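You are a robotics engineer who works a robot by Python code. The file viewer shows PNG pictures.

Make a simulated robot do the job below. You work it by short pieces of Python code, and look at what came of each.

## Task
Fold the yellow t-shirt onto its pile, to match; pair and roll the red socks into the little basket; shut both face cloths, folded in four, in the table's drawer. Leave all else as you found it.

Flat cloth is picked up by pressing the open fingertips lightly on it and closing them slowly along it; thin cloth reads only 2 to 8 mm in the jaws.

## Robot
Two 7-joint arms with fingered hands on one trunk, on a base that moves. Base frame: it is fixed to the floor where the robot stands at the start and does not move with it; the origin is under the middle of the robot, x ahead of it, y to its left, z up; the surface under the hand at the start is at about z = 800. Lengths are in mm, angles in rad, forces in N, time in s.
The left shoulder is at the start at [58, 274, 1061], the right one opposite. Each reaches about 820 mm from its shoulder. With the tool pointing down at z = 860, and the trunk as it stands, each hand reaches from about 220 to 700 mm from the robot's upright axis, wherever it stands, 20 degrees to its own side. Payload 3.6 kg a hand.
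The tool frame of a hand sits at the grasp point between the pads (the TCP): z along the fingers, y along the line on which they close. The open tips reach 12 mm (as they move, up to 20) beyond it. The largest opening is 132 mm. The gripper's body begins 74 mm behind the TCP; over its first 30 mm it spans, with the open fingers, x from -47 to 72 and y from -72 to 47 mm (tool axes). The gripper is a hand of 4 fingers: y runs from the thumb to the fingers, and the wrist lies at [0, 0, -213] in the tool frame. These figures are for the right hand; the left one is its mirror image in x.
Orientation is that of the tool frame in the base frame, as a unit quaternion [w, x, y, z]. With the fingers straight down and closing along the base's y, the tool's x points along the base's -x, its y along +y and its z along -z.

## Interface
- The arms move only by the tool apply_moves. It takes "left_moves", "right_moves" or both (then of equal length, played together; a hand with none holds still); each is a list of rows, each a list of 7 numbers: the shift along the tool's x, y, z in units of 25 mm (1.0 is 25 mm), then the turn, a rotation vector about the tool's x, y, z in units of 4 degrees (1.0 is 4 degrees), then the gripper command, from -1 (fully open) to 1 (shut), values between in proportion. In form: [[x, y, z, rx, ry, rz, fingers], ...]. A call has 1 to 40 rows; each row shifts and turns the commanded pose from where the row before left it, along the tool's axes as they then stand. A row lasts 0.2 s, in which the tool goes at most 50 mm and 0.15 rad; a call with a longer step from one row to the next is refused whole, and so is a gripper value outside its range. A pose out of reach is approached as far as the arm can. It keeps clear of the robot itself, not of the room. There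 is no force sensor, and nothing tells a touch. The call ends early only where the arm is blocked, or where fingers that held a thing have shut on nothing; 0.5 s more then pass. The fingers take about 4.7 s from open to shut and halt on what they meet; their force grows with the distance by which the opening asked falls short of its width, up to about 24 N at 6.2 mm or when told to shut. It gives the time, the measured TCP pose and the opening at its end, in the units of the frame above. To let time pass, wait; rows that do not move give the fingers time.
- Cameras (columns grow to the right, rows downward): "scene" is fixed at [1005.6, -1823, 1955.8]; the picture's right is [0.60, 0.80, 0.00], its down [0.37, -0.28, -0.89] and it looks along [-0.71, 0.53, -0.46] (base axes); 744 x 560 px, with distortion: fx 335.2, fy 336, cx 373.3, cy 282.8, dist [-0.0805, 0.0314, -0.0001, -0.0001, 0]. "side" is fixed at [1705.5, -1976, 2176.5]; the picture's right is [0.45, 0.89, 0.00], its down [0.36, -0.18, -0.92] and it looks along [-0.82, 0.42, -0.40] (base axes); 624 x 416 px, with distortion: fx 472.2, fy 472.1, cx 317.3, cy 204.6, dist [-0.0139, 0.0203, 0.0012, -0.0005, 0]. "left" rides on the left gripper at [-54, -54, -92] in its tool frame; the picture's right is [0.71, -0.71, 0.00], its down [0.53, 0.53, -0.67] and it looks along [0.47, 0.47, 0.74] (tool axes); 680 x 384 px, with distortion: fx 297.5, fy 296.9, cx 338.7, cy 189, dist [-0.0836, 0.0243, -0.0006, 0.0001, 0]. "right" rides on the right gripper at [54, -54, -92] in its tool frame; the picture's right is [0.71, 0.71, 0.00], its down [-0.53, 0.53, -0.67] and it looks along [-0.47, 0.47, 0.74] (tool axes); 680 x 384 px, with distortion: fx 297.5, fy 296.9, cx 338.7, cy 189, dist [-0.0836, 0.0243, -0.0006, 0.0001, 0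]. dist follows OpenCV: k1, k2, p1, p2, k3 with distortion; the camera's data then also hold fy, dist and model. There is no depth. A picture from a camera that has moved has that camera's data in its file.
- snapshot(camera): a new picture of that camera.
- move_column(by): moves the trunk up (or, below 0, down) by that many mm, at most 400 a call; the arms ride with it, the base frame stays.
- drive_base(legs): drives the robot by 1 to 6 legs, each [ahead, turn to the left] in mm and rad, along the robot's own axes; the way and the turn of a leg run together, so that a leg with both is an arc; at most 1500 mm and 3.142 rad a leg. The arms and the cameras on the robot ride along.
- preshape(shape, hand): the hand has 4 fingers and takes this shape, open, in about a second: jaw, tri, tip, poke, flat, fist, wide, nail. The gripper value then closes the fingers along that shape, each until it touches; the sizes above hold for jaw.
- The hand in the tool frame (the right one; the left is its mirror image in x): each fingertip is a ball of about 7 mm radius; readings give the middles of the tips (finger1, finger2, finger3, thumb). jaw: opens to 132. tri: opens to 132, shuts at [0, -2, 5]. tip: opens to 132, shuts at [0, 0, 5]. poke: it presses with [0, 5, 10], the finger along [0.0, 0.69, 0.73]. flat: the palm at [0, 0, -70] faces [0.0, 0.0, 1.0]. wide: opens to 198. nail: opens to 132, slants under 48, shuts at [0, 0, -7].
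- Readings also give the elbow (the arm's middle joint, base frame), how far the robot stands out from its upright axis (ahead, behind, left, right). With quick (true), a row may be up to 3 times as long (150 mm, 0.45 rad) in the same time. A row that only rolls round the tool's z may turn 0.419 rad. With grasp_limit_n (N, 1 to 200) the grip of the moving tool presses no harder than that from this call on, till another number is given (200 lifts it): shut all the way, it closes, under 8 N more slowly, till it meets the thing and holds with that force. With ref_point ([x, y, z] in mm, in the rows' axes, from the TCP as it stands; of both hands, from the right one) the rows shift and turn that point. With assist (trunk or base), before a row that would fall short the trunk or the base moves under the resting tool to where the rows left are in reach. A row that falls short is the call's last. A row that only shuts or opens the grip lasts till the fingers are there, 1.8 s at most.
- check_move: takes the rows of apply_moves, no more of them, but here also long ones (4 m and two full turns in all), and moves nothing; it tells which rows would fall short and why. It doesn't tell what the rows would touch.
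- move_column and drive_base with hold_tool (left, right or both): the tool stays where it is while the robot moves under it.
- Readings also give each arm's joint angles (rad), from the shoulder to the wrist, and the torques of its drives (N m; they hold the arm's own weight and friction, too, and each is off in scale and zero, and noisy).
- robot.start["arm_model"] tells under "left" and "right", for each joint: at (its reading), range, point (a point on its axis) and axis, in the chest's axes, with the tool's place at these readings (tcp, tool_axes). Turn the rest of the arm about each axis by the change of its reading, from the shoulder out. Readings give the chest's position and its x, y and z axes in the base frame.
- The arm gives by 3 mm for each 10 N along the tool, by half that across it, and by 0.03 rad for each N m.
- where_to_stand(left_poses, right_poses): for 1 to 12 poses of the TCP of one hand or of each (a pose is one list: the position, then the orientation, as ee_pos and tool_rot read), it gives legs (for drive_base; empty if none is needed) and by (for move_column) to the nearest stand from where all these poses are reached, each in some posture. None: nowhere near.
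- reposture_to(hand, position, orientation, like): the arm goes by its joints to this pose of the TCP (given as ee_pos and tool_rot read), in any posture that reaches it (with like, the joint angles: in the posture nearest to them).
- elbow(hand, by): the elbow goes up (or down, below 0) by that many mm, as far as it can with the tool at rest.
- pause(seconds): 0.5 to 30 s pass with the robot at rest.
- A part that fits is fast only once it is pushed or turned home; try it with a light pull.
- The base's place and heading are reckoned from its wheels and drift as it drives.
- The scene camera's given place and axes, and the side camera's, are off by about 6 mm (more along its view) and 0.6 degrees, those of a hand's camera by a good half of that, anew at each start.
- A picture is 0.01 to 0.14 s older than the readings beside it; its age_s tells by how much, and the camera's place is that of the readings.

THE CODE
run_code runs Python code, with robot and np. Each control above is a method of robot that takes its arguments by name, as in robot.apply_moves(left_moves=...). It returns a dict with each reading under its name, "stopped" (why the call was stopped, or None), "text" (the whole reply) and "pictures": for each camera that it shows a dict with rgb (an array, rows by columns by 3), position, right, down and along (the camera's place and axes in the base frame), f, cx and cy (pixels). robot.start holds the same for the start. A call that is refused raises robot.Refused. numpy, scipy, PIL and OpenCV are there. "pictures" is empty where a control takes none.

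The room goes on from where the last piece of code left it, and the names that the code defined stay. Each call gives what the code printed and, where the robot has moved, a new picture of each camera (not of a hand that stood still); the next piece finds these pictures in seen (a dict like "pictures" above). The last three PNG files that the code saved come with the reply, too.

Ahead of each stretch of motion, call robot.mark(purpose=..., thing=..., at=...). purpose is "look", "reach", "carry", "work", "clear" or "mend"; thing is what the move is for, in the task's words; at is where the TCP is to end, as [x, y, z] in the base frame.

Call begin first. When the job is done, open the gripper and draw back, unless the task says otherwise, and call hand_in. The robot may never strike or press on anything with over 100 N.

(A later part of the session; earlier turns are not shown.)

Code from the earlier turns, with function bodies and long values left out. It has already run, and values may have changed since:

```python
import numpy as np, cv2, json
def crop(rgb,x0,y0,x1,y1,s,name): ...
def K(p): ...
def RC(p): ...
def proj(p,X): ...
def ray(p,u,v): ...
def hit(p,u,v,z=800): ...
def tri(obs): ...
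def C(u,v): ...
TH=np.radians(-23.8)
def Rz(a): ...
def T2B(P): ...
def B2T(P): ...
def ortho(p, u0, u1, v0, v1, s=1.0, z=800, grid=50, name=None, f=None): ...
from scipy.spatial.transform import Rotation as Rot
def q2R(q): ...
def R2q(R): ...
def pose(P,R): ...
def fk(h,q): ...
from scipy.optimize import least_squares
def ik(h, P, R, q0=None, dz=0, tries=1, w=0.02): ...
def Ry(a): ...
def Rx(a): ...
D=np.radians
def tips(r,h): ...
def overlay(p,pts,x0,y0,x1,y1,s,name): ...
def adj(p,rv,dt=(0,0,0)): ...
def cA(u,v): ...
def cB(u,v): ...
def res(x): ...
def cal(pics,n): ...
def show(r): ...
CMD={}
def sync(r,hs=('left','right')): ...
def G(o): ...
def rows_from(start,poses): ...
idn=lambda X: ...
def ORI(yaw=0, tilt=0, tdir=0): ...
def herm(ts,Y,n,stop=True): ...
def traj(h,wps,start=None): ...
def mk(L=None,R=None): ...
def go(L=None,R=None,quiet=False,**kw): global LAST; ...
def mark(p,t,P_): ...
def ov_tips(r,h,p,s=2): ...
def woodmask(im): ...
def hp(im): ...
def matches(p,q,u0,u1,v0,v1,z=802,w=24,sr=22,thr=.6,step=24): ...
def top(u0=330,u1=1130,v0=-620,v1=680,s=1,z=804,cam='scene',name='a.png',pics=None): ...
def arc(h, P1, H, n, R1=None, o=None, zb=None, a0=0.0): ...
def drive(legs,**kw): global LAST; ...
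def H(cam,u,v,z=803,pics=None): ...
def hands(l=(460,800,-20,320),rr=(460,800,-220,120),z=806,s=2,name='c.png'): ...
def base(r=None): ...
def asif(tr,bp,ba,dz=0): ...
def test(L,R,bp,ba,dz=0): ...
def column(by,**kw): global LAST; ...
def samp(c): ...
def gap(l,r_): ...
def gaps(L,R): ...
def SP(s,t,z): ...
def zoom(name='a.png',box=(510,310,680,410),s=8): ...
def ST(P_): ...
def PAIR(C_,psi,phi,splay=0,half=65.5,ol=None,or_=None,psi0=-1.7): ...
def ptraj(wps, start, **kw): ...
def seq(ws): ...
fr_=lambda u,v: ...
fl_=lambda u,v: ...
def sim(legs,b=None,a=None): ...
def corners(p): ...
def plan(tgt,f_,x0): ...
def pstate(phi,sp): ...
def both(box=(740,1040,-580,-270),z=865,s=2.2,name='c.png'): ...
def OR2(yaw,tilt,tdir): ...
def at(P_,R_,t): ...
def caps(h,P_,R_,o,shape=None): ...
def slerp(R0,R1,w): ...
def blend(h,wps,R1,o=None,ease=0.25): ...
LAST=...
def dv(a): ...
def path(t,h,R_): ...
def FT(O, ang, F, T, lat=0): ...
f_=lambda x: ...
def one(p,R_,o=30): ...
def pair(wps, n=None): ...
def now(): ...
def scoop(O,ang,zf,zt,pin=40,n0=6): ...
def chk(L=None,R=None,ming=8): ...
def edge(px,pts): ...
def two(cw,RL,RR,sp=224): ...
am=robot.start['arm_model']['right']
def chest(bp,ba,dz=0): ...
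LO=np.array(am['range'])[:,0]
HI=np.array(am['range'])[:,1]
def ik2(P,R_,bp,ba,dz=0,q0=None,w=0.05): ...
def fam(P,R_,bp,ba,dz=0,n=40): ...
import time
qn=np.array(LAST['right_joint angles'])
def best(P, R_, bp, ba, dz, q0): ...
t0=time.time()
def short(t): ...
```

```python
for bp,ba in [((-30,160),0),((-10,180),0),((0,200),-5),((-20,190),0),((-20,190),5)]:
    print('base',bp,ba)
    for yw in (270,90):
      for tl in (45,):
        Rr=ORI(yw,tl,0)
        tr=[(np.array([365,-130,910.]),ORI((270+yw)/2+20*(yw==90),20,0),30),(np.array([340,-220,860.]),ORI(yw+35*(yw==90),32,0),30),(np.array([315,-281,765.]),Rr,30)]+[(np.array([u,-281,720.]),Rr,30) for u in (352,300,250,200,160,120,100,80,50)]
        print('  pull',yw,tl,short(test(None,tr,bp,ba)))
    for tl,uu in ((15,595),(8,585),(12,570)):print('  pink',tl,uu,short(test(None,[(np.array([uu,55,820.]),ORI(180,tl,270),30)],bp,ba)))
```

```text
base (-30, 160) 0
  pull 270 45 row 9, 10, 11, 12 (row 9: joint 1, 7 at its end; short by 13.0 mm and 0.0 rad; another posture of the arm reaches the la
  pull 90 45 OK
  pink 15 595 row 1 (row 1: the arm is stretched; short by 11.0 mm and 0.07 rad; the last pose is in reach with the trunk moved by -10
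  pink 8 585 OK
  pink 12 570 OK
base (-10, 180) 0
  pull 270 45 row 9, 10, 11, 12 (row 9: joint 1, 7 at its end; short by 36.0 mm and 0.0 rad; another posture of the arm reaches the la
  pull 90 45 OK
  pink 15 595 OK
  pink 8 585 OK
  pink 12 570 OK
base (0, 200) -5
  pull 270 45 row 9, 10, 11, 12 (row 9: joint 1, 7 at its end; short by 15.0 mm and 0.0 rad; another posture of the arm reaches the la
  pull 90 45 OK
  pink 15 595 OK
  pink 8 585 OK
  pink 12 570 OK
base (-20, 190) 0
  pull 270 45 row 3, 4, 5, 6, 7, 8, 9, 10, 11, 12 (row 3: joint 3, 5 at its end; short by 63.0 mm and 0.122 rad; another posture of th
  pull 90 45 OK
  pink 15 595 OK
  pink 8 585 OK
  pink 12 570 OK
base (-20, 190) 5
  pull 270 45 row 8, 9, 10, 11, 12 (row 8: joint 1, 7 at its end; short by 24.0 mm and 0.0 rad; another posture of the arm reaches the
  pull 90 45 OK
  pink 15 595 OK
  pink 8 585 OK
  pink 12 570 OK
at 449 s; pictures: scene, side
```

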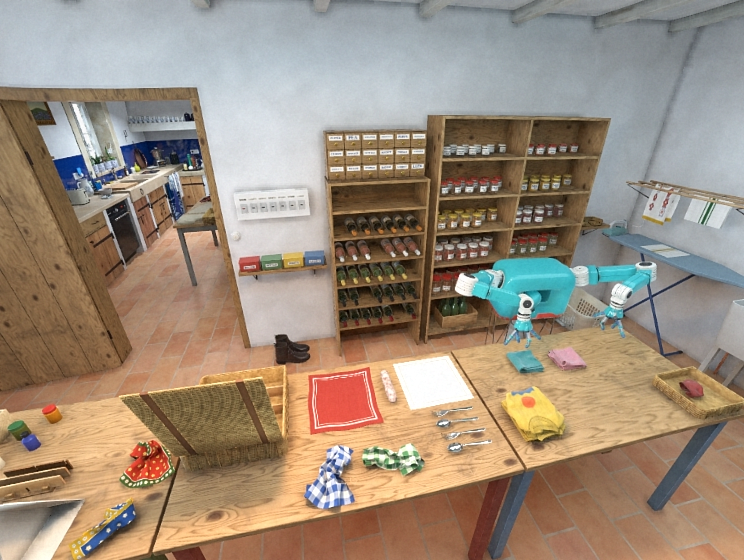

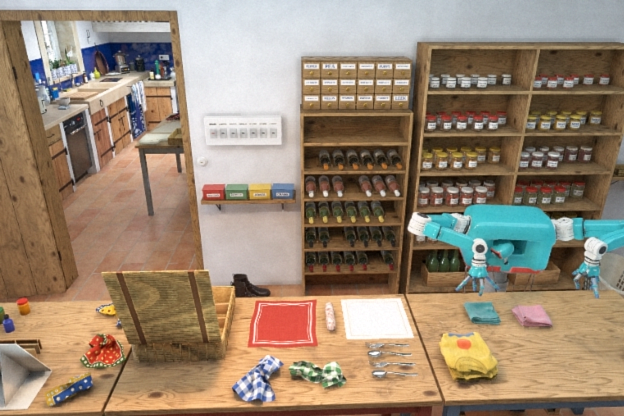

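```python
P_={c:robot.snapshot(camera=c)['pictures'][c] for c in ('scene','left')}
for uv,z in (((580,325),0),((600,322),0),((612,312),300),((575,300),300),((667,354),0)):print(uv,H('scene',*uv,z,pics=P_))
print('left cam basket',[B2T(hit(P_['left'],*uv,z)).round() for uv,z in (((305,300),300),((375,330),300),((340,262),0),((320,270),0),((370,275),0))])
legs=plan(np.array([-15,180,0.]),lambda x:[[x[0],x[1]],[x[0],x[2]]],np.array([-140,-1.2,1.3]));print(legs)
S=sim(legs);print(S[3::4].round());cs=np.array([corners(p) for p in S]);print('u max per point',cs[:,:,0].max(0).round(),'v max',cs[:,:,1].max().round(),'u min',cs[:,:,0].min().round())
```

```text
(580, 325) [-560.  1410.9    0. ]
(600, 322) [-553.  1661.6    0. ]
(612, 312) [-321.4 1457.7  300. ]
(575, 300) [-590.5 1272.9  300. ]
(667, 354) [  27.1 1860.6    0. ]
left cam basket [array([-283., 1341.,  300.]), array([-831., 1331.,  300.]), array([-479., 1281.,    0.]), array([-453., 1433.,    0.]), array([-720., 1247.,    0.])]
[[np.float64(-140.32067970593224), np.float64(-1.3145018864872264)], [np.float64(-140.32067970593224), np.float64(1.4501135244687369)]]
[[150.  31. -23.]
 [133.  57. -38.]
 [124.  87. -53.]
 [122. 119. -68.]
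 [129. 149. -83.]
 [107. 172. -66.]
 [ 79. 188. -50.]
 [ 47. 194. -33.]
 [ 15. 192. -17.]
 [-15. 180.  -0.]]
u max per point [ 465.  369.  312. -115.  289.  337.  227.] v max 523.0 u min -292.0
at 449 s; pictures: none, as the robot has not moved
```

```python
legs=plan(np.array([-15,180,0.]),lambda x:[[-45,x[1]],[x[0],0],[-45,x[2]]],np.array([-170,-.8,.9]));print(np.round(legs,3))
S=sim(legs);print(S[4::5].round());cs=np.array([corners(p) for p in S]);print('u max per point',cs[:,:,0].max(0).round())
if cs[:,4:,0].max()<350 and cs[:,:,0].max()<480:
    mark('reach',"table's drawer",(385,-32,925));r=drive(legs)
    top(300,850,-600,200,1.5,804,name='b.png')
```

```text
[[ -45.      -0.76 ]
 [-176.264    0.   ]
 [ -45.       0.895]]
[[165.  22. -19.]
 [159.  36. -30.]
 [155.  51. -40.]
 [155.  67. -51.]
 [127. 101. -51.]
 [100. 135. -51.]
 [ 72. 170. -51.]
 [ 45. 204. -51.]
 [ 28. 203. -38.]
 [ 12. 199. -26.]
 [ -2. 191. -13.]
 [-15. 180.  -0.]]
u max per point [ 485.  380.  163. -117.  294.  366.  237.]
at 449 s; pictures: none, as the robot has not moved
```

```python
legs=plan(np.array([-15,180,0.]),lambda x:[[-120,x[1]],[x[0],0],[-40,x[2]]],np.array([-120,-.9,1.]));print(np.round(legs,3))
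S=sim(legs);print(S[4::5].round());cs=np.array([corners(p) for p in S]);print('u max per point',cs[:,:,0].max(0).round())
if cs[:,4:,0].max()<345 and cs[:,:,0].max()<480:
    mark('reach',"table's drawer",(385,-32,925));r=drive(legs)
    top(300,850,-600,200,1.5,804,name='b.png')
```

```text
[[-120.      -0.894]
 [-111.343    0.   ]
 [ -40.       1.029]]
[[147.  29. -21.]
 [126.  53. -33.]
 [111.  82. -46.]
 [102. 113. -59.]
 [ 88. 137. -59.]
 [ 74. 161. -59.]
 [ 59. 184. -59.]
 [ 45. 208. -59.]
 [ 28. 207. -44.]
 [ 11. 202. -29.]
 [ -3. 193. -15.]
 [-15. 180.   0.]]
u max per point [ 457.  375.  155. -122.  291.  317.  232.]
t 455.7 stopped None base [57.3, 161.8, -0.403] T [-12.9 171.2]
left [334.5 465.3 949.7] z [-0.  0. -1.] y [-0.15  0.99  0.  ] open 49.8 tip q [1.639, 1.48, -1.382, 2.286, -1.309, 1.45, -0.298] elb [ 184.  711. 1192.]
right [388.6 -36.9 924.7] z [ 0.25  0.04 -0.97] y [0.96 0.14 0.26] open 49.3 tip q [1.735, 1.246, -1.534, 2.314, -1.644, 1.251, -1.82] elb [ 257. -316. 1197.]
at 456 s; pictures: scene, right, left, side, b.png
```

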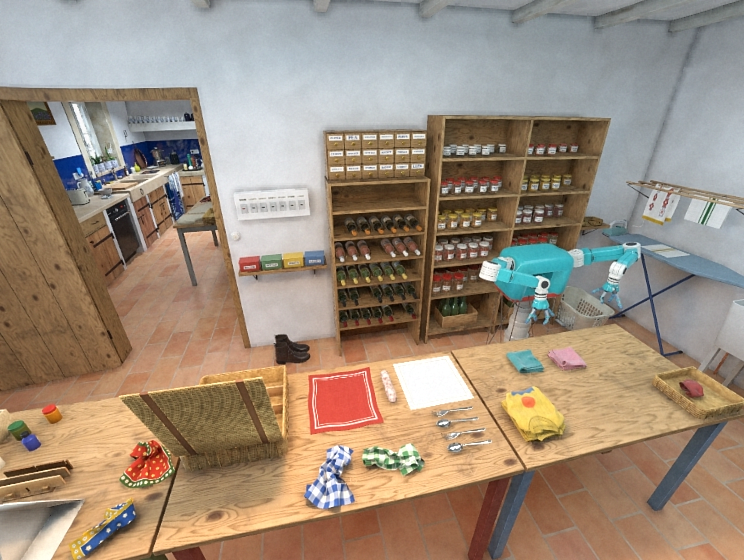

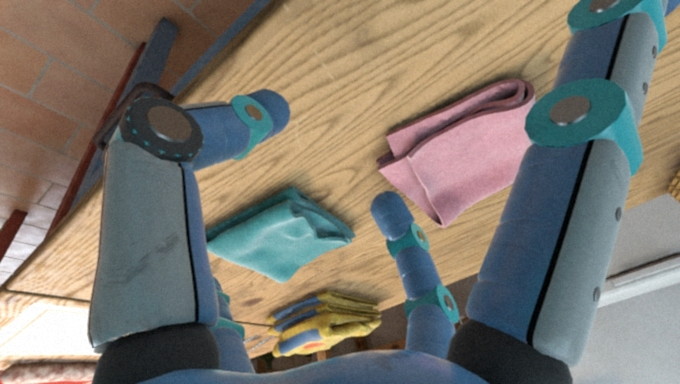

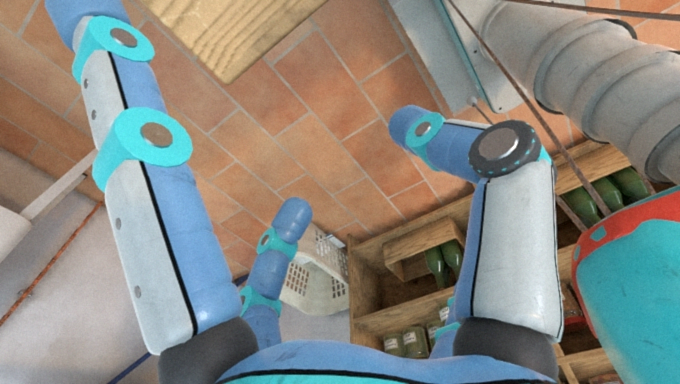

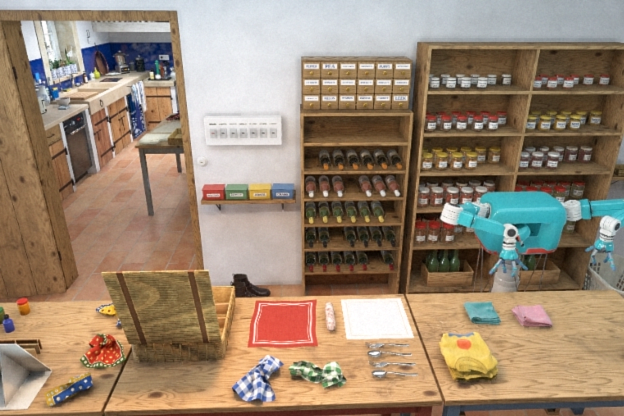

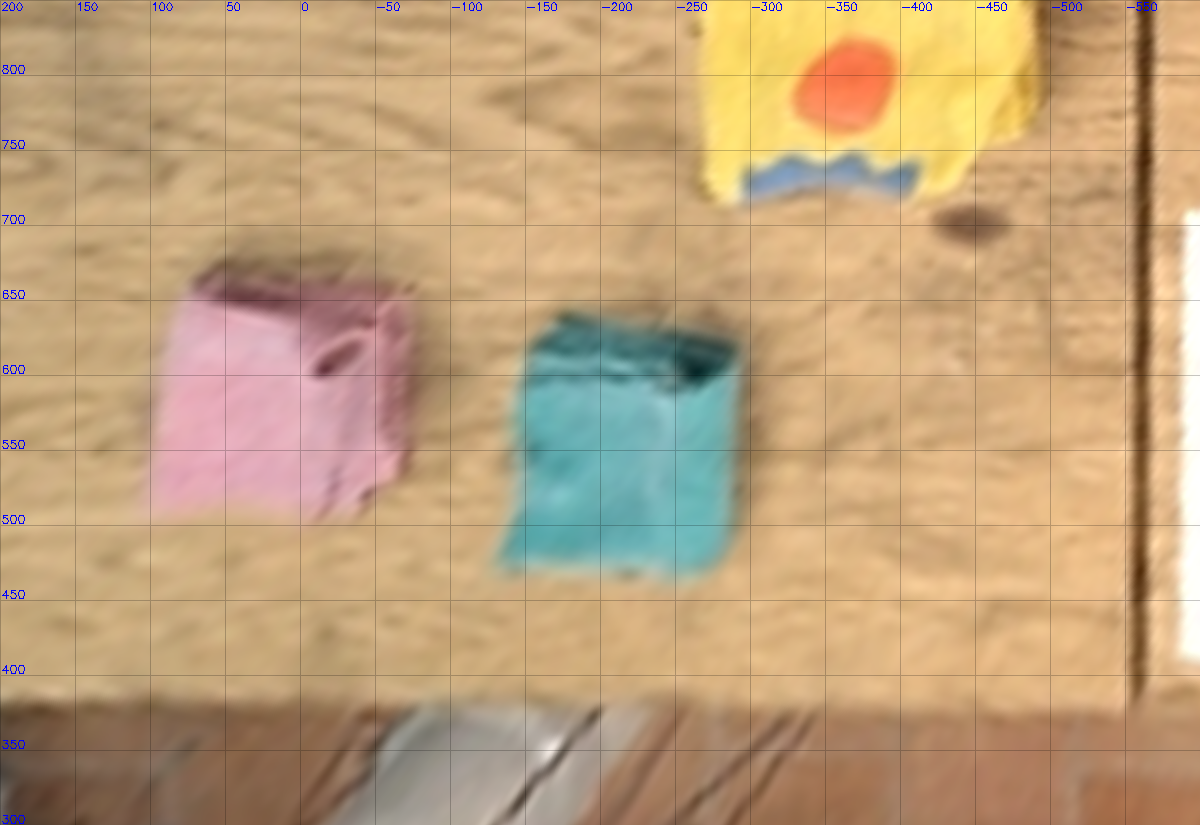

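```python
pr0=robot.snapshot(camera='right')['pictures']['right'];pl0=robot.snapshot(camera='left')['pictures']['left']
ortho(pr0,300,720,-600,150,1.8,z=804,name='a.png')
crop(pr0['rgb'],340,50,580,250,5,'b.png');crop(pr0['rgb'],20,0,300,260,4,'c.png')
print('left corner',B2T(hit(pl0,225,84,802)).round(1),B2T(hit(pl0,325,0,802)).round(1))
print('edge',[B2T(hit(pr0,*uv,802)).round(1) for uv in ((278,0),(230,47),(185,92),(60,232),(8,286))])
```

```text
left corner [373.9 555.8 802. ] [372.2 450.5 802. ]
edge [array([361. , -34.3, 802. ]), array([361.4, -77.6, 802. ]), array([ 361.6, -126.6,  802. ]), array([ 367.6, -367.5,  802. ]), array([ 368.9, -542. ,  802. ])]
at 456 s; pictures: a.png, b.png, c.png
```

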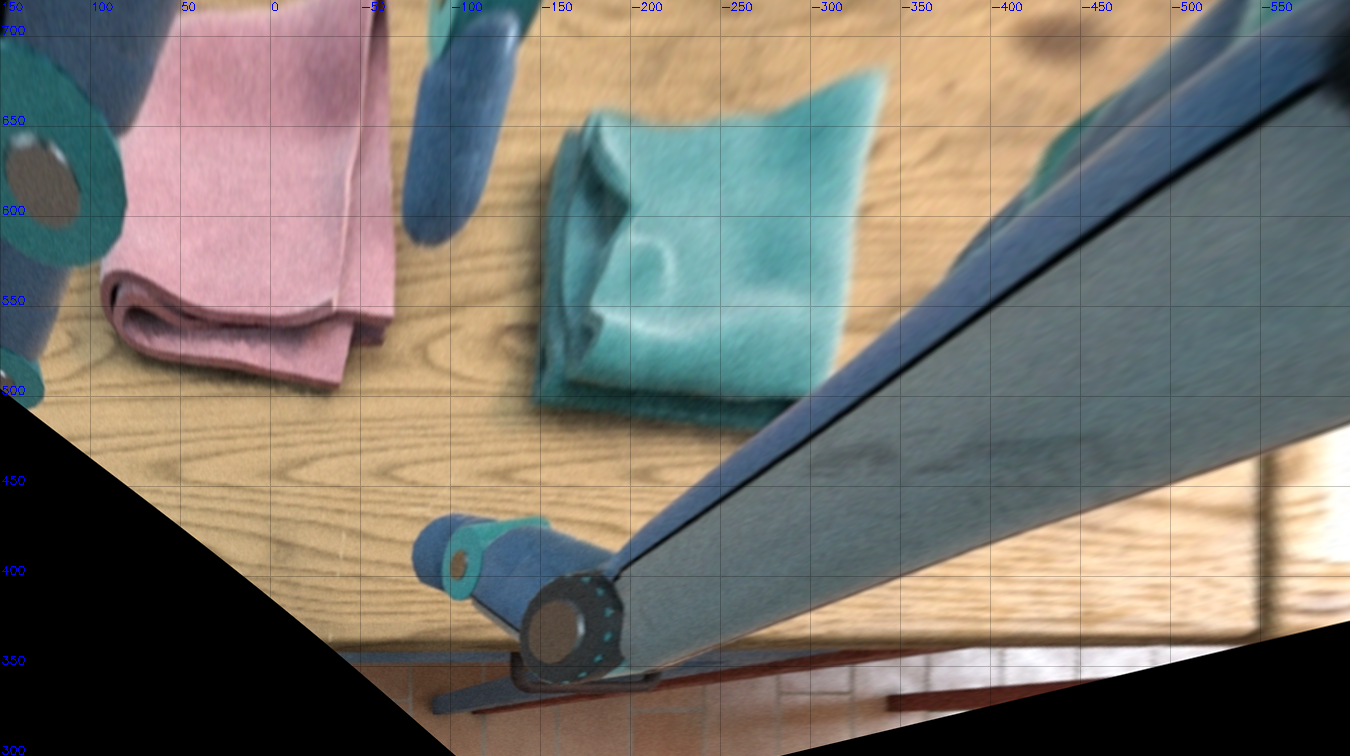

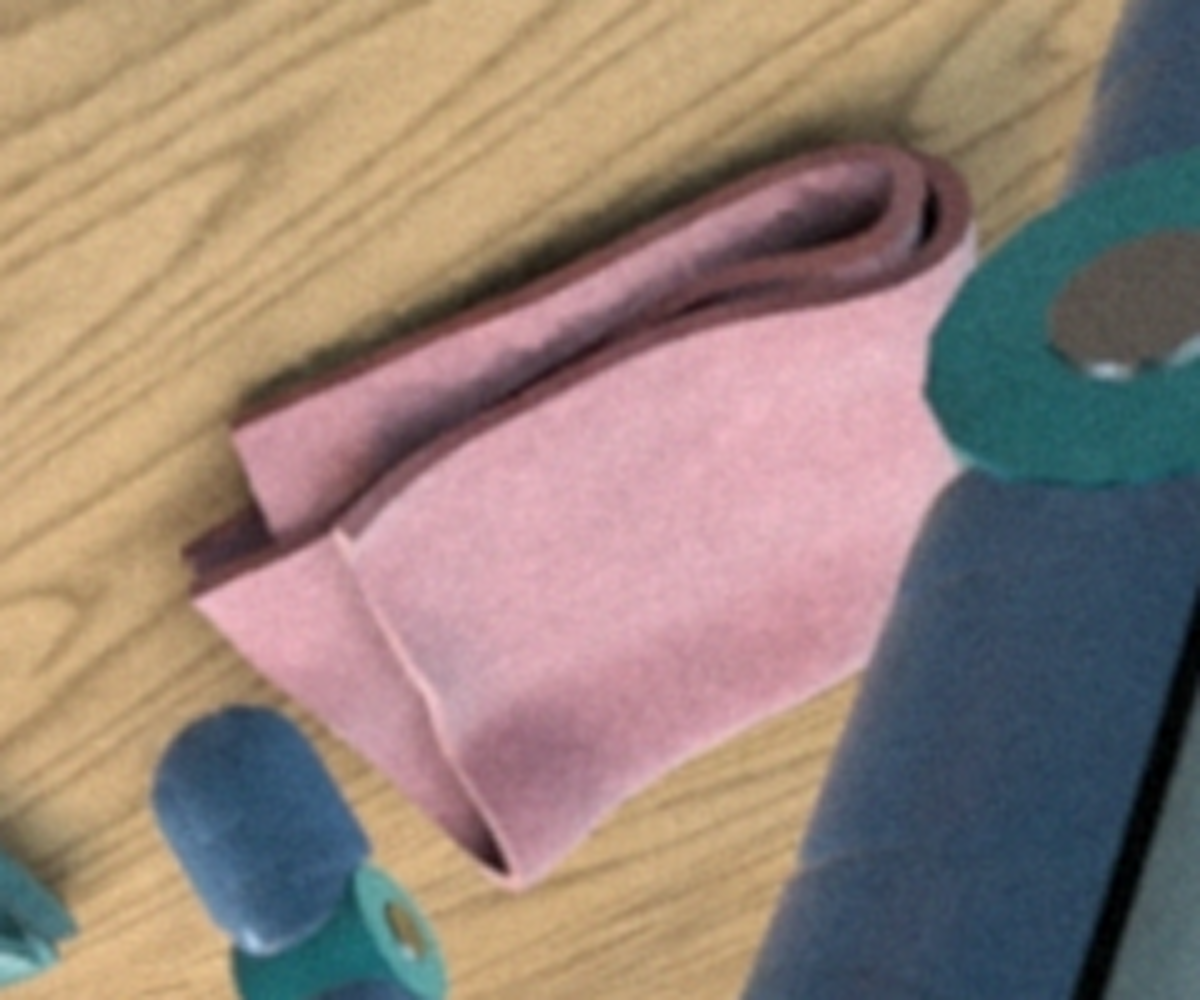

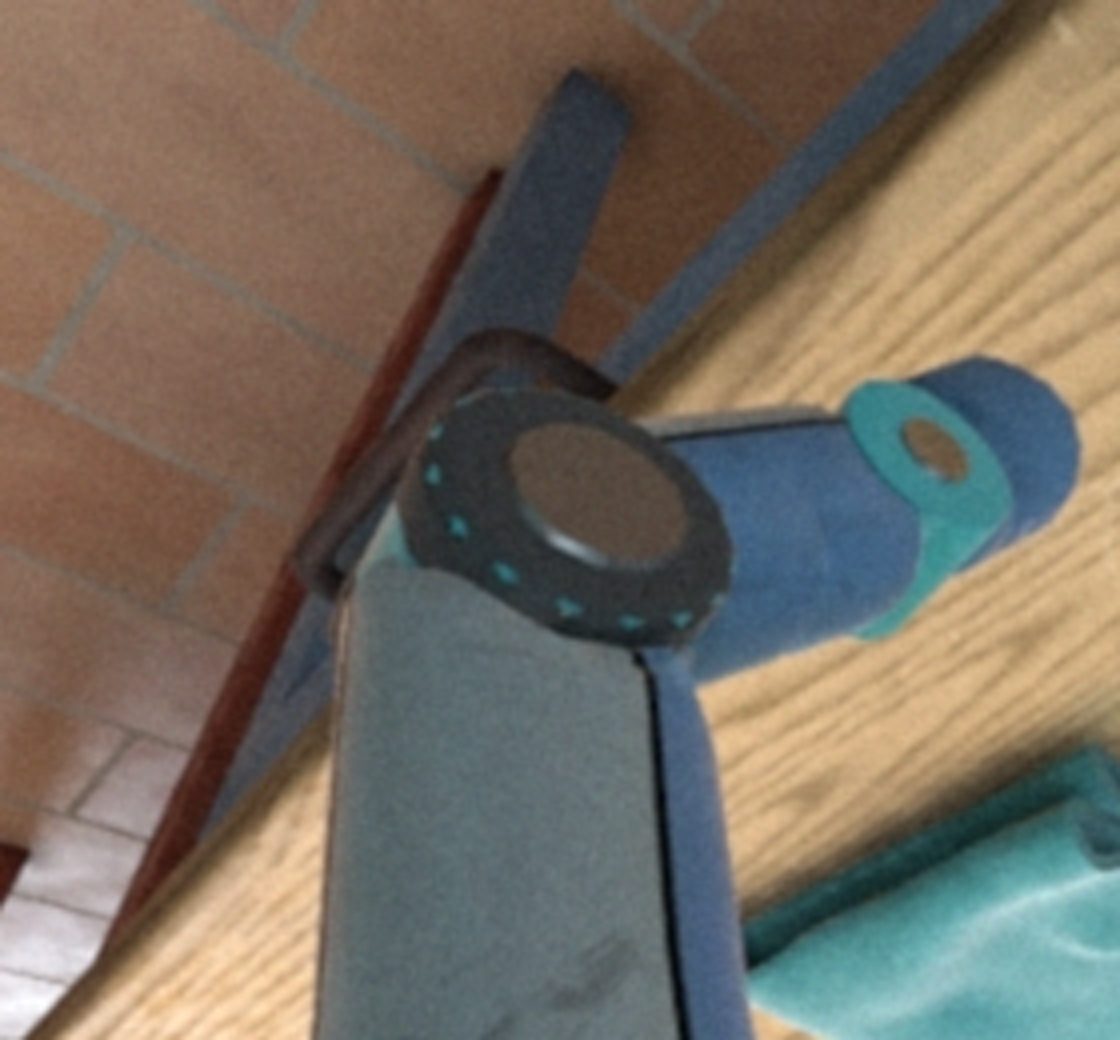

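```python
def ptr(h,wps,p0):
    # wps: (row,pos,(yaw,tilt,tdir),opening); p0 = present (yaw,tilt,tdir)
    ts=[0]+[w[0] for w in wps];n=int(ts[-1]);P=herm(ts,[CMD[h][0]]+[np.array(w[1],float) for w in wps],n)
    cv=lambda a:[a[0],a[1]*np.cos(D(a[2])),a[1]*np.sin(D(a[2]))]
    A_=np.array([cv(p0)]+[cv(w[2]) for w in wps],float);k=np.arange(1,n+1)
    X=.65*np.array([np.interp(k,ts,A_[:,j]) for j in range(3)]).T+.35*herm(ts,A_,n);oo=np.interp(k,ts,[CMD[h][2]]+[w[3] for w in wps])
    return [(P[i],ORI(X[i,0],np.hypot(X[i,1],X[i,2]),np.degrees(np.arctan2(X[i,2],X[i,1]))),float(oo[i])) for i in range(n)]
R=ptr('right',[(9,(355,-120,905),(215,22,0),45),(18,(315,-225,845),(150,34,0),40),(27,(298,-281,762),(90,46,0),36)],(278.5,15,8.5))
if chk(None,R):
    mark('reach',"table's drawer",R[-1][0]);r=go(None,R)
```

```text
gaps 344.0
right_moves 27 max step 15.6 max rot 0.137
right hand would fall short: row 10, 11, 12, 14 (row 10: joint 4, 6 at its end (1 is at the shoulder); short by 13.0 mm and 0.122 rad; another posture of the arm reaches the last pose; with assist the robot looks for a place from which the rows are in reach)
at 456 s; pictures: scene, side
```

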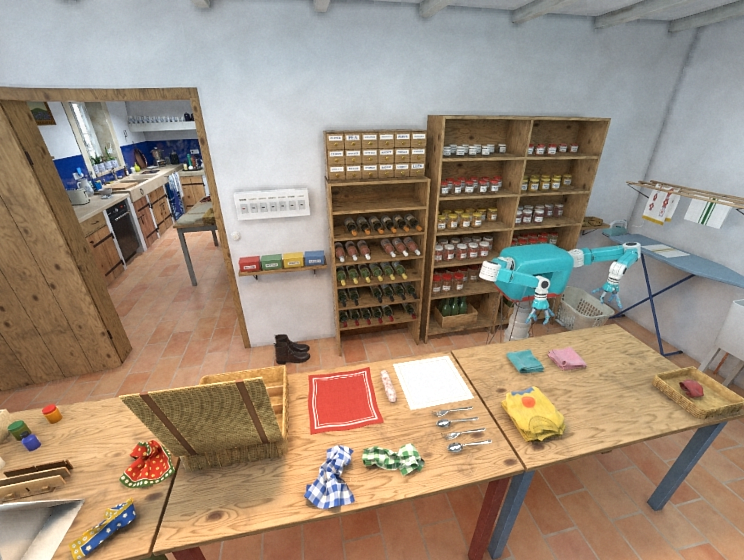

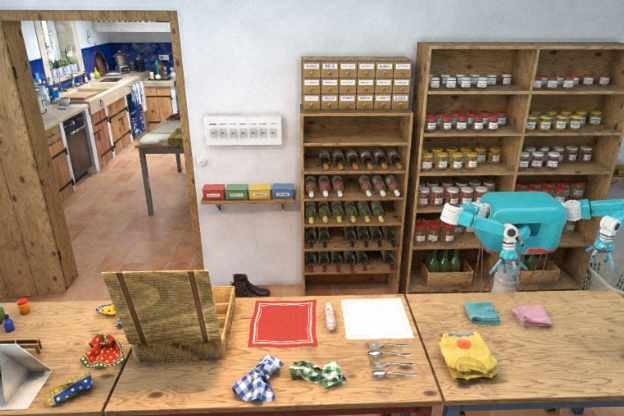

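```python
R=ptr('right',[(9,(375,-160,895),(215,15,0),45),(18,(325,-260,840),(150,26,0),40),(27,(298,-281,762),(90,46,0),36)],(278.5,15,8.5))
R2=[(np.array([u,-281,720.]),ORI(90,46,0),30) for u in (345,300,250,200,160,120,100,80)]
print(short(test(None,R[1::2]+R2,base()[0],np.degrees(base()[1]))))
if chk(None,R):
    mark('reach',"table's drawer",R[-1][0]);r=go(None,R)
```

```text
row 11, 12, 13, 14, 15, 16, 17, 18, 19, 20, 21 (row 11: joint 4, 5 at its end; short by 6.0 mm and 0.052 rad; another po
gaps 345.0
right_moves 27 max step 18.8 max rot 0.137
right hand would fall short: row 22, 23, 24, 25, 26 (row 22: joint 4, 5 at its end (1 is at the shoulder); short by 6.0 mm and 0.052 rad; another posture of the arm reaches the last pose; with assist the robot looks for a place from which the rows are in reach)
at 456 s; pictures: scene, side
```

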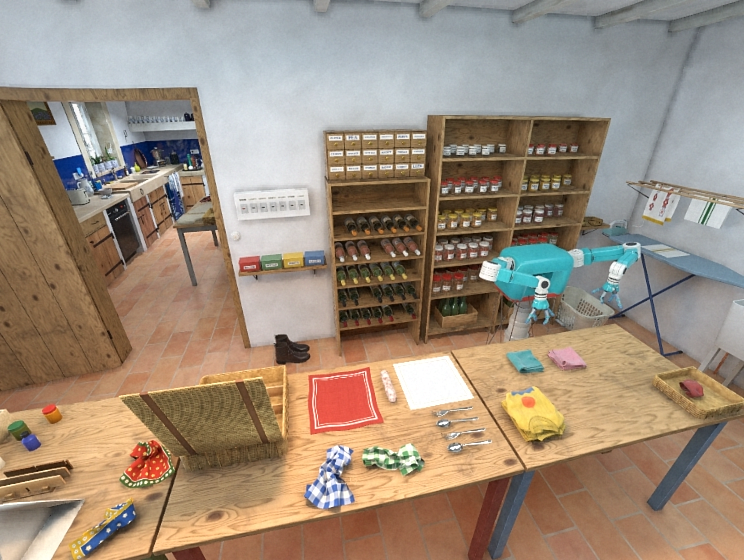

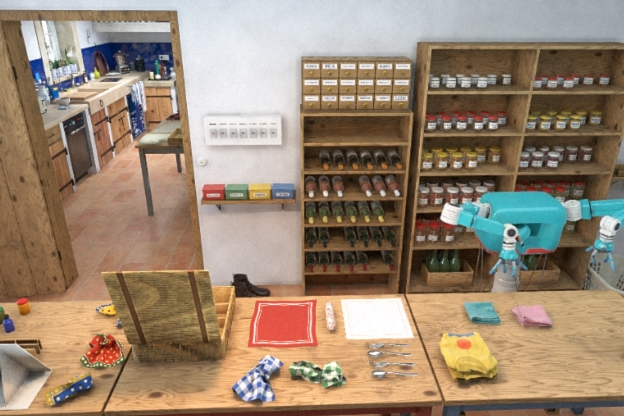

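```python
bp,ba=base()[0],np.degrees(base()[1]);C_=[]
for td1,td2 in ((0,0),(30,20),(50,35),(-30,-20)):
  for v2,z2,u2 in ((-260,840,325),(-300,825,315)):
    for te,ze in ((46,762),(42,750)):
        R=ptr('right',[(9,(375,-165,895),(215,17,td1),45),(18,(u2,v2,z2),(150,28,td2),40),(27,(303,-281,ze),(90,te,0),36)],(278.5,15,8.5))
        R2=[(np.array([u,-281,720.]),ORI(90,te+2,0),30) for u in (345,310,270,230,190,160,130,100,80)]
        t=short(test(None,R+R2,bp,ba));print(td1,td2,v2,te,t[:100]);C_.append((t,R))
```

```text
0 0 -260 46 row 22, 23, 24, 25, 26, 27, 28, 29, 30, 31, 32, 33, 34, 35, 36 (row 22: joint 3, 5 at its end; short
0 0 -260 42 row 22, 23, 24, 25, 26, 27, 28, 29, 30, 31, 32, 33, 34, 35, 36 (row 22: joint 5 at its end; short by
0 0 -300 46 row 22, 23, 24, 25, 26, 27, 28, 29, 30, 31, 32, 33, 34, 35, 36 (row 22: joint 3, 5 at its end; short
0 0 -300 42 row 22, 23, 24, 25, 26, 27, 28, 29, 30, 31, 32, 33, 34, 35, 36 (row 22: joint 3, 5 at its end; short
30 20 -260 46 row 23, 24, 25, 26, 27, 28, 29, 30, 31, 32, 33, 34, 35, 36 (row 23: joint 3, 5 at its end; short by 
30 20 -260 42 row 23, 24, 25, 26, 27, 28, 29, 30, 31, 32, 33, 34, 35, 36 (row 23: joint 5 at its end; short by 11.
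30 20 -300 46 row 23, 24, 25, 26, 27, 28, 29, 30, 31, 32, 33, 34, 35, 36 (row 23: joint 3, 5 at its end; short by 
30 20 -300 42 row 23, 24, 25, 26, 27, 28, 29, 30, 31, 32, 33, 34, 35, 36 (row 23: joint 3, 5 at its end; short by 
50 35 -260 46 row 23, 24, 25, 26, 27, 28, 29, 30, 31, 32, 33, 34, 35, 36 (row 23: joint 3, 5 at its end; short by 
50 35 -260 42 row 23, 24, 25, 26, 27, 28, 29, 30, 31, 32, 33, 34, 35, 36 (row 23: joint 5 at its end; short by 5.0
50 35 -300 46 row 23, 24, 25, 26, 27, 28, 29, 30, 31, 32, 33, 34, 35, 36 (row 23: joint 3, 5 at its end; short by 
50 35 -300 42 row 23, 24, 25, 26, 27, 28, 29, 30, 31, 32, 33, 34, 35, 36 (row 23: joint 3, 5 at its end; short by 
-30 -20 -260 46 row 18, 19, 20, 22, 23, 24, 25, 26, 27, 28, 29, 30, 31, 32, 33, 34, 35, 36 (row 18: joint 3, 4 at it
-30 -20 -260 42 row 18, 19, 22, 23, 24, 25 (row 18: joint 3, 4 at its end; short by 10.0 mm and 0.122 rad; another p
-30 -20 -300 46 row 22, 23, 24, 25, 26, 27, 28, 29, 30 (row 22: joint 4, 5 at its end; short by 10.0 mm and 0.14 rad
-30 -20 -300 42 row 22, 23, 24, 25, 26, 27 (row 22: joint 5 at its end; short by 7.0 mm and 0.087 rad; another postu
at 456 s; pictures: scene, side
```

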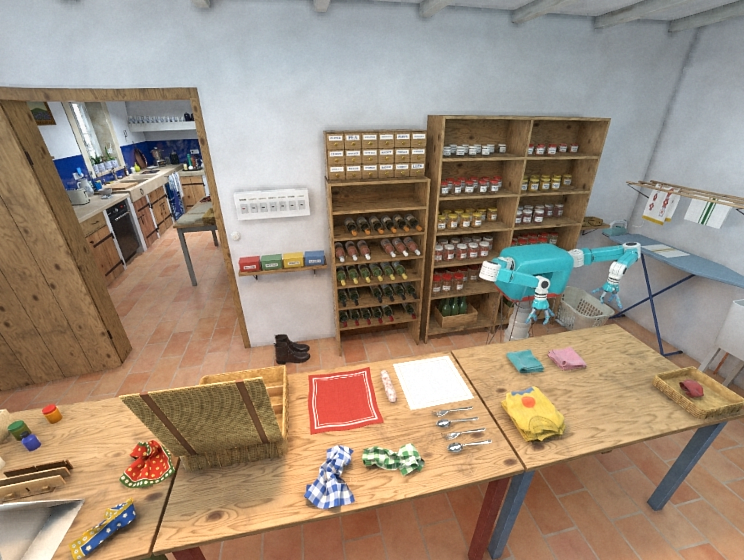

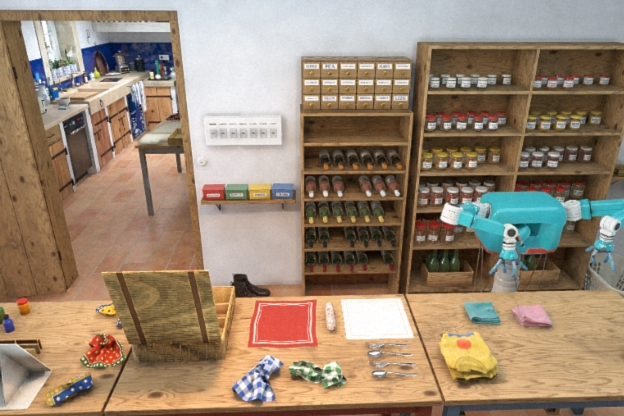

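```python
qn=np.array(LAST['right_joint angles'])
for P,tl in (((303,-281,755),44),((345,-281,720),46),((100,-281,720),46)):
    print(P)
    F_=fam(P,ORI(90,tl,0),bp,ba,n=120);F_=sorted([f for f in F_ if f[1][5]>0],key=lambda f:f[1][0])
    last=None
    for f in F_:
        if last is None or np.abs(np.array(f[1])-last).max()>.25:print('  ',f);last=np.array(f[1])
```

```text
(303, -281, 755)
   (0.0, [-0.7, 1.26, 0.04, 2.34, -2.86, 0.64, 0.99], [-81.0, -402.0, 1024.0])
   (0.15, [-0.69, 1.1, 0.11, 2.34, -2.71, 0.7, 0.72], [-105.0, -382.0, 986.0])
   (0.17, [-0.61, 0.76, 0.25, 2.35, -2.52, 0.9, 0.27], [-132.0, -321.0, 907.0])
   (0.16, [-0.52, 0.47, 0.38, 2.35, -2.46, 1.1, -0.04], [-127.0, -254.0, 847.0])
   (0.0, [-0.47, 1.75, -0.45, 2.36, 2.86, 0.64, 1.88], [22.0, -422.0, 1123.0])
   (0.16, [-0.46, 0.31, 0.46, 2.36, -2.45, 1.21, -0.19], [-112.0, -214.0, 820.0])
   (0.04, [-0.36, 1.78, -0.58, 2.36, 2.82, 0.66, 1.94], [31.0, -421.0, 1130.0])
   (0.14, [-0.24, -0.03, 0.71, 2.37, -2.5, 1.48, -0.53], [-49.0, -121.0, 780.0])
   (0.08, [-0.18, 1.81, -0.78, 2.37, 2.78, 0.67, 2.0], [41.0, -420.0, 1135.0])
   (0.12, [0.08, -0.28, 1.07, 2.38, -2.63, 1.72, -0.89], [44.0, -48.0, 778.0])
   (0.12, [0.42, 1.84, -1.44, 2.39, 2.68, 0.7, 2.1], [59.0, -417.0, 1145.0])
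   (0.13, [1.07, 1.83, -2.16, 2.38, 2.59, 0.73, 2.19], [75.0, -413.0, 1153.0])
   (0.11, [1.34, 1.8, -2.45, 2.37, 2.55, 0.75, 2.24], [86.0, -411.0, 1158.0])
   (0.0, [1.36, 0.03, 2.48, 2.37, 2.86, 1.91, -2.28], [332.0, -63.0, 980.0])
   (0.0, [1.44, 1.78, -2.57, 2.36, 2.53, 0.76, 2.27], [93.0, -409.0, 1160.0])
   (0.0, [1.44, 0.13, 2.57, 2.36, 2.77, 1.87, -2.42], [344.0, -87.0, 1009.0])
   (0.0, [2.7, 2.07, 2.57, 2.28, 2.7, 0.62, 1.94], [28.0, -412.0, 1133.0])
   (0.0, [2.97, 2.04, 2.29, 2.27, 2.66, 0.64, 2.03], [41.0, -412.0, 1140.0])
(345, -281, 720)
   (0.21, [-0.48, 0.86, 0.06, 2.18, -2.66, 0.76, 0.43], [-88.0, -344.0, 905.0])
   (0.09, [-0.48, 1.03, -0.05, 2.18, -2.77, 0.68, 0.68], [-72.0, -374.0, 942.0])
   (0.3, [-0.45, 0.62, 0.19, 2.18, -2.56, 0.89, 0.13], [-97.0, -293.0, 858.0])
   (0.32, [-0.38, 0.34, 0.35, 2.19, -2.52, 1.06, -0.18], [-86.0, -223.0, 812.0])
   (0.3, [-0.2, -0.01, 0.61, 2.2, -2.56, 1.3, -0.55], [-35.0, -126.0, 777.0])
   (0.0, [-0.0, 1.61, -0.87, 2.21, 2.86, 0.64, 1.83], [46.0, -423.0, 1073.0])
   (0.08, [0.22, 1.65, -1.14, 2.22, 2.78, 0.67, 1.96], [65.0, -422.0, 1087.0])
   (0.04, [0.26, -0.36, 1.19, 2.22, -2.73, 1.59, -1.07], [88.0, -22.0, 790.0])
   (0.13, [0.4, 1.67, -1.36, 2.22, 2.73, 0.69, 2.04], [78.0, -420.0, 1095.0])
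   (0.2, [0.67, 1.67, -1.67, 2.22, 2.66, 0.72, 2.14], [95.0, -417.0, 1105.0])
   (0.3, [1.14, 1.62, -2.23, 2.21, 2.56, 0.79, 2.33], [132.0, -406.0, 1122.0])
   (0.0, [1.4, 1.52, -2.57, 2.2, 2.5, 0.88, 2.49], [168.0, -392.0, 1134.0])
   (0.0, [2.89, 2.31, 2.53, 2.09, 2.86, 0.55, 1.66], [18.0, -406.0, 1062.0])
(100, -281, 720)
   (0.0, [-1.15, 1.58, -0.49, 2.32, 1.83, 0.87, 2.37], [-71.0, -410.0, 1127.0])
   (0.0, [-1.15, 0.13, 0.49, 2.32, -1.81, 0.72, -0.92], [-275.0, -118.0, 958.0])
   (0.1, [-1.05, 1.63, -0.62, 2.33, 1.83, 0.93, 2.39], [-54.0, -414.0, 1125.0])
   (0.18, [-0.93, -0.19, 0.77, 2.33, -1.86, 1.12, -1.05], [-220.0, -45.0, 888.0])
   (0.0, [-0.57, -0.4, 1.19, 2.35, -1.94, 1.5, -1.19], [-132.0, -5.0, 831.0])
   (0.16, [-0.31, 1.74, -1.49, 2.35, 1.83, 1.13, 2.46], [5.0, -423.0, 1114.0])
   (0.16, [-0.03, 1.74, -1.81, 2.35, 1.82, 1.19, 2.47], [20.0, -423.0, 1109.0])
   (0.17, [0.23, 1.72, -2.11, 2.34, 1.81, 1.24, 2.49], [36.0, -423.0, 1104.0])
   (0.03, [0.6, 1.63, -2.54, 2.33, 1.83, 1.37, 2.52], [71.0, -421.0, 1089.0])
   (0.0, [1.99, 2.22, 2.57, 2.23, 1.67, 0.89, 2.45], [-54.0, -399.0, 1132.0])
   (0.3, [2.3, 2.14, 2.21, 2.22, 1.73, 1.01, 2.48], [-22.0, -408.0, 1126.0])
   (0.29, [2.68, 2.11, 1.8, 2.21, 1.78, 1.09, 2.5], [0.0, -411.0, 1121.0])
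   (0.0, [2.97, 2.1, 1.51, 2.2, 1.81, 1.15, 2.51], [14.0, -412.0, 1117.0])
at 456 s; pictures: none, as the robot has not moved
```

```python
c_,A_=chest(bp,ba)
def jpath(q0,q1,n=12):
    for s in np.linspace(0,1,n+1):
        q=q0+(q1-q0)*s;p,Rr,pts,_=fk('right',q);P=c_+A_@p;Rw=A_@Rr
        cs=caps('right',P,Rw,45,'tip');pp=np.array([[*a,rr] for a,b,rr in cs]+[[*b,rr] for a,b,rr in cs])
        dd=np.hypot(np.maximum(0,368-pp[:,0]),np.maximum(0,pp[:,2]-802))-pp[:,3]
        loc=(Rz(-D(ba))@(pp[:,:3]-[bp[0],bp[1],0]).T).T
        print(round(s,2),P.round(),'z',Rw[:,2].round(2),'table clr',dd.min().round(),'min robot x',loc[:,0].min().round())
for P,tl in (((295,-281,765),45),):
    e,qf,pts=ik2(P,ORI(90,tl,0),bp,ba,0,np.array([0.9,1.7,-1.9,2.35,-.5,-.72,-1.0]));print(e,qf.round(2),pts[3].round());jpath(qn,qf)
for P,Ro in (((560,-275,820),ORI(0,15,90)),((595,55,820),ORI(0,15,270)),((250,-240,700),ORI(0,20,90)),((250,-320,700),ORI(0,20,270)),((100,-281,720),ORI(90,46,0))):
    e,q,pts=ik2(P,Ro,bp,ba,0,np.array([1.3,1.2,-1.5,2.,1.,-1.1,0]));print(P,round(e,1),q.round(2),pts[3].round())
```

```text
4.3693802437332074e-06 [ 0.85  1.88 -1.94  2.42 -0.57 -0.72 -0.96] [  59. -414. 1158.]
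0.0 [388. -36. 927.] z [ 0.26  0.04 -0.97] table clr 103.0 min robot x 310.0
0.08 [363. -29. 899.] z [ 0.12  0.18 -0.98] table clr 78.0 min robot x 304.0
0.17 [341. -21. 879.] z [ 0.03  0.33 -0.94] table clr 62.0 min robot x 301.0
0.25 [325. -13. 867.] z [-0.02  0.47 -0.88] table clr 48.0 min robot x 291.0
0.33 [317.  -9. 860.] z [-0.02  0.6  -0.8 ] table clr 42.0 min robot x 266.0
0.42 [316. -11. 855.] z [ 0.04  0.69 -0.72] table clr 39.0 min robot x 248.0
0.5 [322. -21. 849.] z [ 0.14  0.75 -0.65] table clr 33.0 min robot x 242.0
0.58 [331. -40. 840.] z [ 0.27  0.75 -0.6 ] table clr 26.0 min robot x 247.0
0.67 [340. -70. 828.] z [ 0.41  0.7  -0.58] table clr 21.0 min robot x 259.0
0.75 [ 344. -111.  812.] z [ 0.55  0.59 -0.59] table clr 11.0 min robot x 235.0
0.83 [ 340. -162.  794.] z [ 0.65  0.43 -0.62] table clr -9.0 min robot x 208.0
0.92 [ 324. -219.  778.] z [ 0.71  0.23 -0.67] table clr 12.0 min robot x 181.0
1.0 [ 295. -281.  765.] z [ 0.71  0.   -0.71] table clr 40.0 min robot x 152.0
(560, -275, 820) 0.0 [ 1.26  1.09 -1.34  0.89  1.97 -1.36 -1.57] [ 276. -316. 1080.]
(595, 55, 820) 0.0 [ 1.55  0.18 -1.37  0.51  1.38 -1.59 -0.92] [ 349.  -37. 1065.]
(250, -240, 700) 0.0 [ 0.83  1.72 -1.65  2.1   1.74 -0.52 -1.26] [ 100. -414. 1126.]
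(250, -320, 700) 0.0 [ 1.01  1.61 -1.81  2.23  0.84 -1.11 -0.39] [ 135. -406. 1113.]
(100, -281, 720) 0.0 [ 0.24  1.72 -2.11  2.34 -1.33 -1.24 -0.65] [  37. -423. 1104.]
at 456 s; pictures: none, as the robot has not moved
```

```python
def jclr(q0,q1,n=24):
    m=[];dev=[];P0=c_+A_@fk('right',q0)[0];P1=c_+A_@fk('right',q1)[0]
    for s in np.linspace(0,1,n+1):
        q=q0+(q1-q0)*s;p,Rr,pts,_=fk('right',q);P=c_+A_@p;Rw=A_@Rr
        cs=caps('right',P,Rw,49,'tip');pp=np.array([[*a,rr] for a,b,rr in cs]+[[*b,rr] for a,b,rr in cs])
        m.append((np.hypot(np.maximum(0,368-pp[:,0]),np.maximum(0,pp[:,2]-802))-pp[:,3]).min());d=(P1-P0)/np.linalg.norm(P1-P0);dev.append(np.linalg.norm(np.cross(P-P0,d)))
    return round(min(m)),round(max(dev))
for P,tl in (((250,-290,765),40),((250,-310,790),38),((270,-320,830),35),((280,-340,850),35),((230,-300,760),44),((260,-330,800),42)):
  for q00 in ([0.9,1.7,-1.9,2.35,-.5,-.72,-1.0],[1.3,1.7,-2.0,2.35,-.5,-.72,-1.0],[.5,1.7,-1.4,2.35,-.5,-.72,-1.0]):
    e,qf,pts=ik2(P,ORI(90,tl,0),bp,ba,0,np.array(q00));print(P,tl,round(e,1),qf.round(2),pts[3].round(),jclr(qn,qf))
```

```text
(250, -290, 765) 40 0.0 [ 0.81  1.98 -1.98  2.47 -0.61 -0.65 -0.97] [  34. -409. 1180.] (-8, 96)
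(250, -290, 765) 40 0.0 [ 1.06  1.99 -2.23  2.46 -0.61 -0.64 -1.  ] [  29. -409. 1179.] (-8, 90)
(250, -290, 765) 40 0.0 [ 0.37  1.98 -1.53  2.48 -0.6  -0.67 -0.94] [  40. -408. 1182.] (-5, 100)
(250, -310, 790) 38 0.0 [ 0.82  2.12 -1.9   2.47 -0.49 -0.47 -1.05] [   6. -396. 1210.] (7, 86)
(250, -310, 790) 38 0.0 [ 1.03  2.14 -2.09  2.46 -0.43 -0.45 -1.15] [  -7. -397. 1204.] (12, 81)
(250, -310, 790) 38 0.0 [ 0.42  2.11 -1.52  2.47 -0.57 -0.51 -0.89] [  26. -394. 1219.] (2, 90)
(270, -320, 830) 35 0.0 [ 0.6   2.24 -1.5   2.47 -0.07 -0.31 -1.28] [ 1.000e+00 -3.770e+02  1.247e+03] (37, 86)
(270, -320, 830) 35 0.0 [ 0.94  2.25 -1.78  2.47  0.22 -0.32 -1.65] [ -23. -382. 1230.] (46, 88)
(270, -320, 830) 35 0.0 [ 0.39  2.25 -1.31  2.47 -0.26 -0.32 -1.05] [  18. -372. 1258.] (30, 82)
(280, -340, 850) 35 0.0 [ 0.52  2.31 -1.37  2.42 -0.04 -0.19 -1.25] [   0. -365. 1266.] (47, 79)
(280, -340, 850) 35 0.0 [ 0.74  2.3  -1.55  2.42  0.35 -0.2  -1.69] [ -18. -371. 1252.] (54, 86)
(280, -340, 850) 35 0.0 [ 0.41  2.31 -1.29  2.41 -0.24 -0.2  -1.03] [  10. -361. 1272.] (41, 74)
(230, -300, 760) 44 0.0 [ 0.73  1.97 -2.05  2.44 -0.91 -0.75 -0.76] [  33. -410. 1177.] (-9, 96)
(230, -300, 760) 44 0.0 [ 0.98  1.98 -2.31  2.43 -0.92 -0.73 -0.78] [  29. -410. 1176.] (-8, 90)
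(230, -300, 760) 44 0.0 [ 0.29  1.97 -1.59  2.44 -0.88 -0.77 -0.75] [  38. -410. 1178.] (-9, 101)
(260, -330, 800) 42 0.0 [ 0.88  2.15 -1.96  2.41 -0.71 -0.43 -0.85] [  -4. -393. 1213.] (9, 75)
(260, -330, 800) 42 0.0 [ 1.05  2.17 -2.11  2.41 -0.65 -0.4  -0.95] [ -16. -394. 1207.] (11, 71)
(260, -330, 800) 42 0.0 [ 0.45  2.14 -1.57  2.42 -0.79 -0.5  -0.69] [  21. -391. 1224.] (-1, 82)
at 456 s; pictures: none, as the robot has not moved
```

```python
for P,tl in (((295,-281,765),45),((285,-290,790),40),((270,-281,780),42)):
  for q00 in ([-.6,.8,.25,2.35,-2.52,.9,.3],[-.52,.47,.38,2.35,-2.46,1.1,0]):
    e,qf,pts=ik2(P,ORI(90,tl,0),bp,ba,0,np.array(q00));print(P,tl,round(e,1),qf.round(2),pts[3].round(),jclr(qn,qf))
e,qf,pts=ik2((295,-281,765),ORI(90,45,0),bp,ba,0,np.array([-.55,.6,.3,2.35,-2.5,1.,.1]));jpath(qn,qf)
for n_,tr in (('coarse',[(np.array([365,-130,910.]),ORI(200,20,0),30),(np.array([340,-220,860.]),ORI(125,32,0),30),(np.array([305,-281,765.]),ORI(90,45,0),30)]+[(np.array([u,-281,720.]),ORI(90,45,0),30) for u in (345,300,250,200,160,120,100,80)]),):
    print(robot.check_move(**mk(None,tr))['text'])
```

```text
(295, -281, 765) 45 0.0 [-0.66  0.77  0.27  2.38 -2.52  0.86  0.29] [-142. -324.  919.] (-9, 106)
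(295, -281, 765) 45 0.0 [-0.56  0.48  0.4   2.39 -2.43  1.08 -0.03] [-137. -256.  855.] (-9, 111)
(285, -290, 790) 40 0.0 [-0.69  0.87  0.38  2.43 -2.38  0.99  0.33] [-136. -345.  945.] (-9, 91)
(285, -290, 790) 40 0.0 [-0.55  0.57  0.48  2.44 -2.35  1.24  0.05] [-129. -283.  869.] (-1, 93)
(270, -281, 780) 42 0.0 [-0.74  0.78  0.36  2.46 -2.44  0.93  0.28] [-159. -323.  935.] (-8, 107)
(270, -281, 780) 42 0.0 [-0.62  0.5   0.46  2.46 -2.38  1.15  0.  ] [-153. -262.  870.] (-5, 113)
0.0 [388. -36. 927.] z [ 0.26  0.04 -0.97] table clr 103.0 min robot x 310.0
0.08 [380.  -5. 905.] z [ 0.23  0.15 -0.96] table clr 83.0 min robot x 310.0
0.17 [372.  23. 889.] z [ 0.21  0.27 -0.94] table clr 57.0 min robot x 312.0
0.25 [366.  46. 878.] z [ 0.2  0.4 -0.9] table clr 41.0 min robot x 318.0
0.33 [364.  61. 873.] z [ 0.2   0.51 -0.84] table clr 44.0 min robot x 324.0
0.42 [367.  65. 870.] z [ 0.24  0.6  -0.77] table clr 48.0 min robot x 317.0
0.5 [375.  57. 866.] z [ 0.3   0.65 -0.7 ] table clr 39.0 min robot x 310.0
0.58 [385.  33. 859.] z [ 0.39  0.66 -0.64] table clr 27.0 min robot x 310.0
0.67 [392.  -6. 846.] z [ 0.5   0.63 -0.6 ] table clr 11.0 min robot x 295.0
0.75 [392. -60. 826.] z [ 0.6   0.54 -0.59] table clr -9.0 min robot x 272.0
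0.83 [ 378. -126.  803.] z [ 0.68  0.4  -0.61] table clr -9.0 min robot x 241.0
0.92 [ 347. -202.  781.] z [ 0.72  0.21 -0.66] table clr -9.0 min robot x 201.0
1.0 [ 295. -281.  765.] z [ 0.71  0.   -0.71] table clr 40.0 min robot x 152.0
right hand would fall short: row 2 (row 2: joint 4 at its end (1 is at the shoulder); short by 47.0 mm and 0.576 rad; another posture of the arm reaches the last pose; with assist the robot looks for a place from which the rows are in reach)
right fingertips at the last pose, as now bent (base frame): [[-84.0, -374.0, 726.0], [-57.0, -282.0, 694.0], [-7.0, -199.0, 726.0], [-16.0, -300.0, 739.0]]
at 456 s; pictures: scene, side
```

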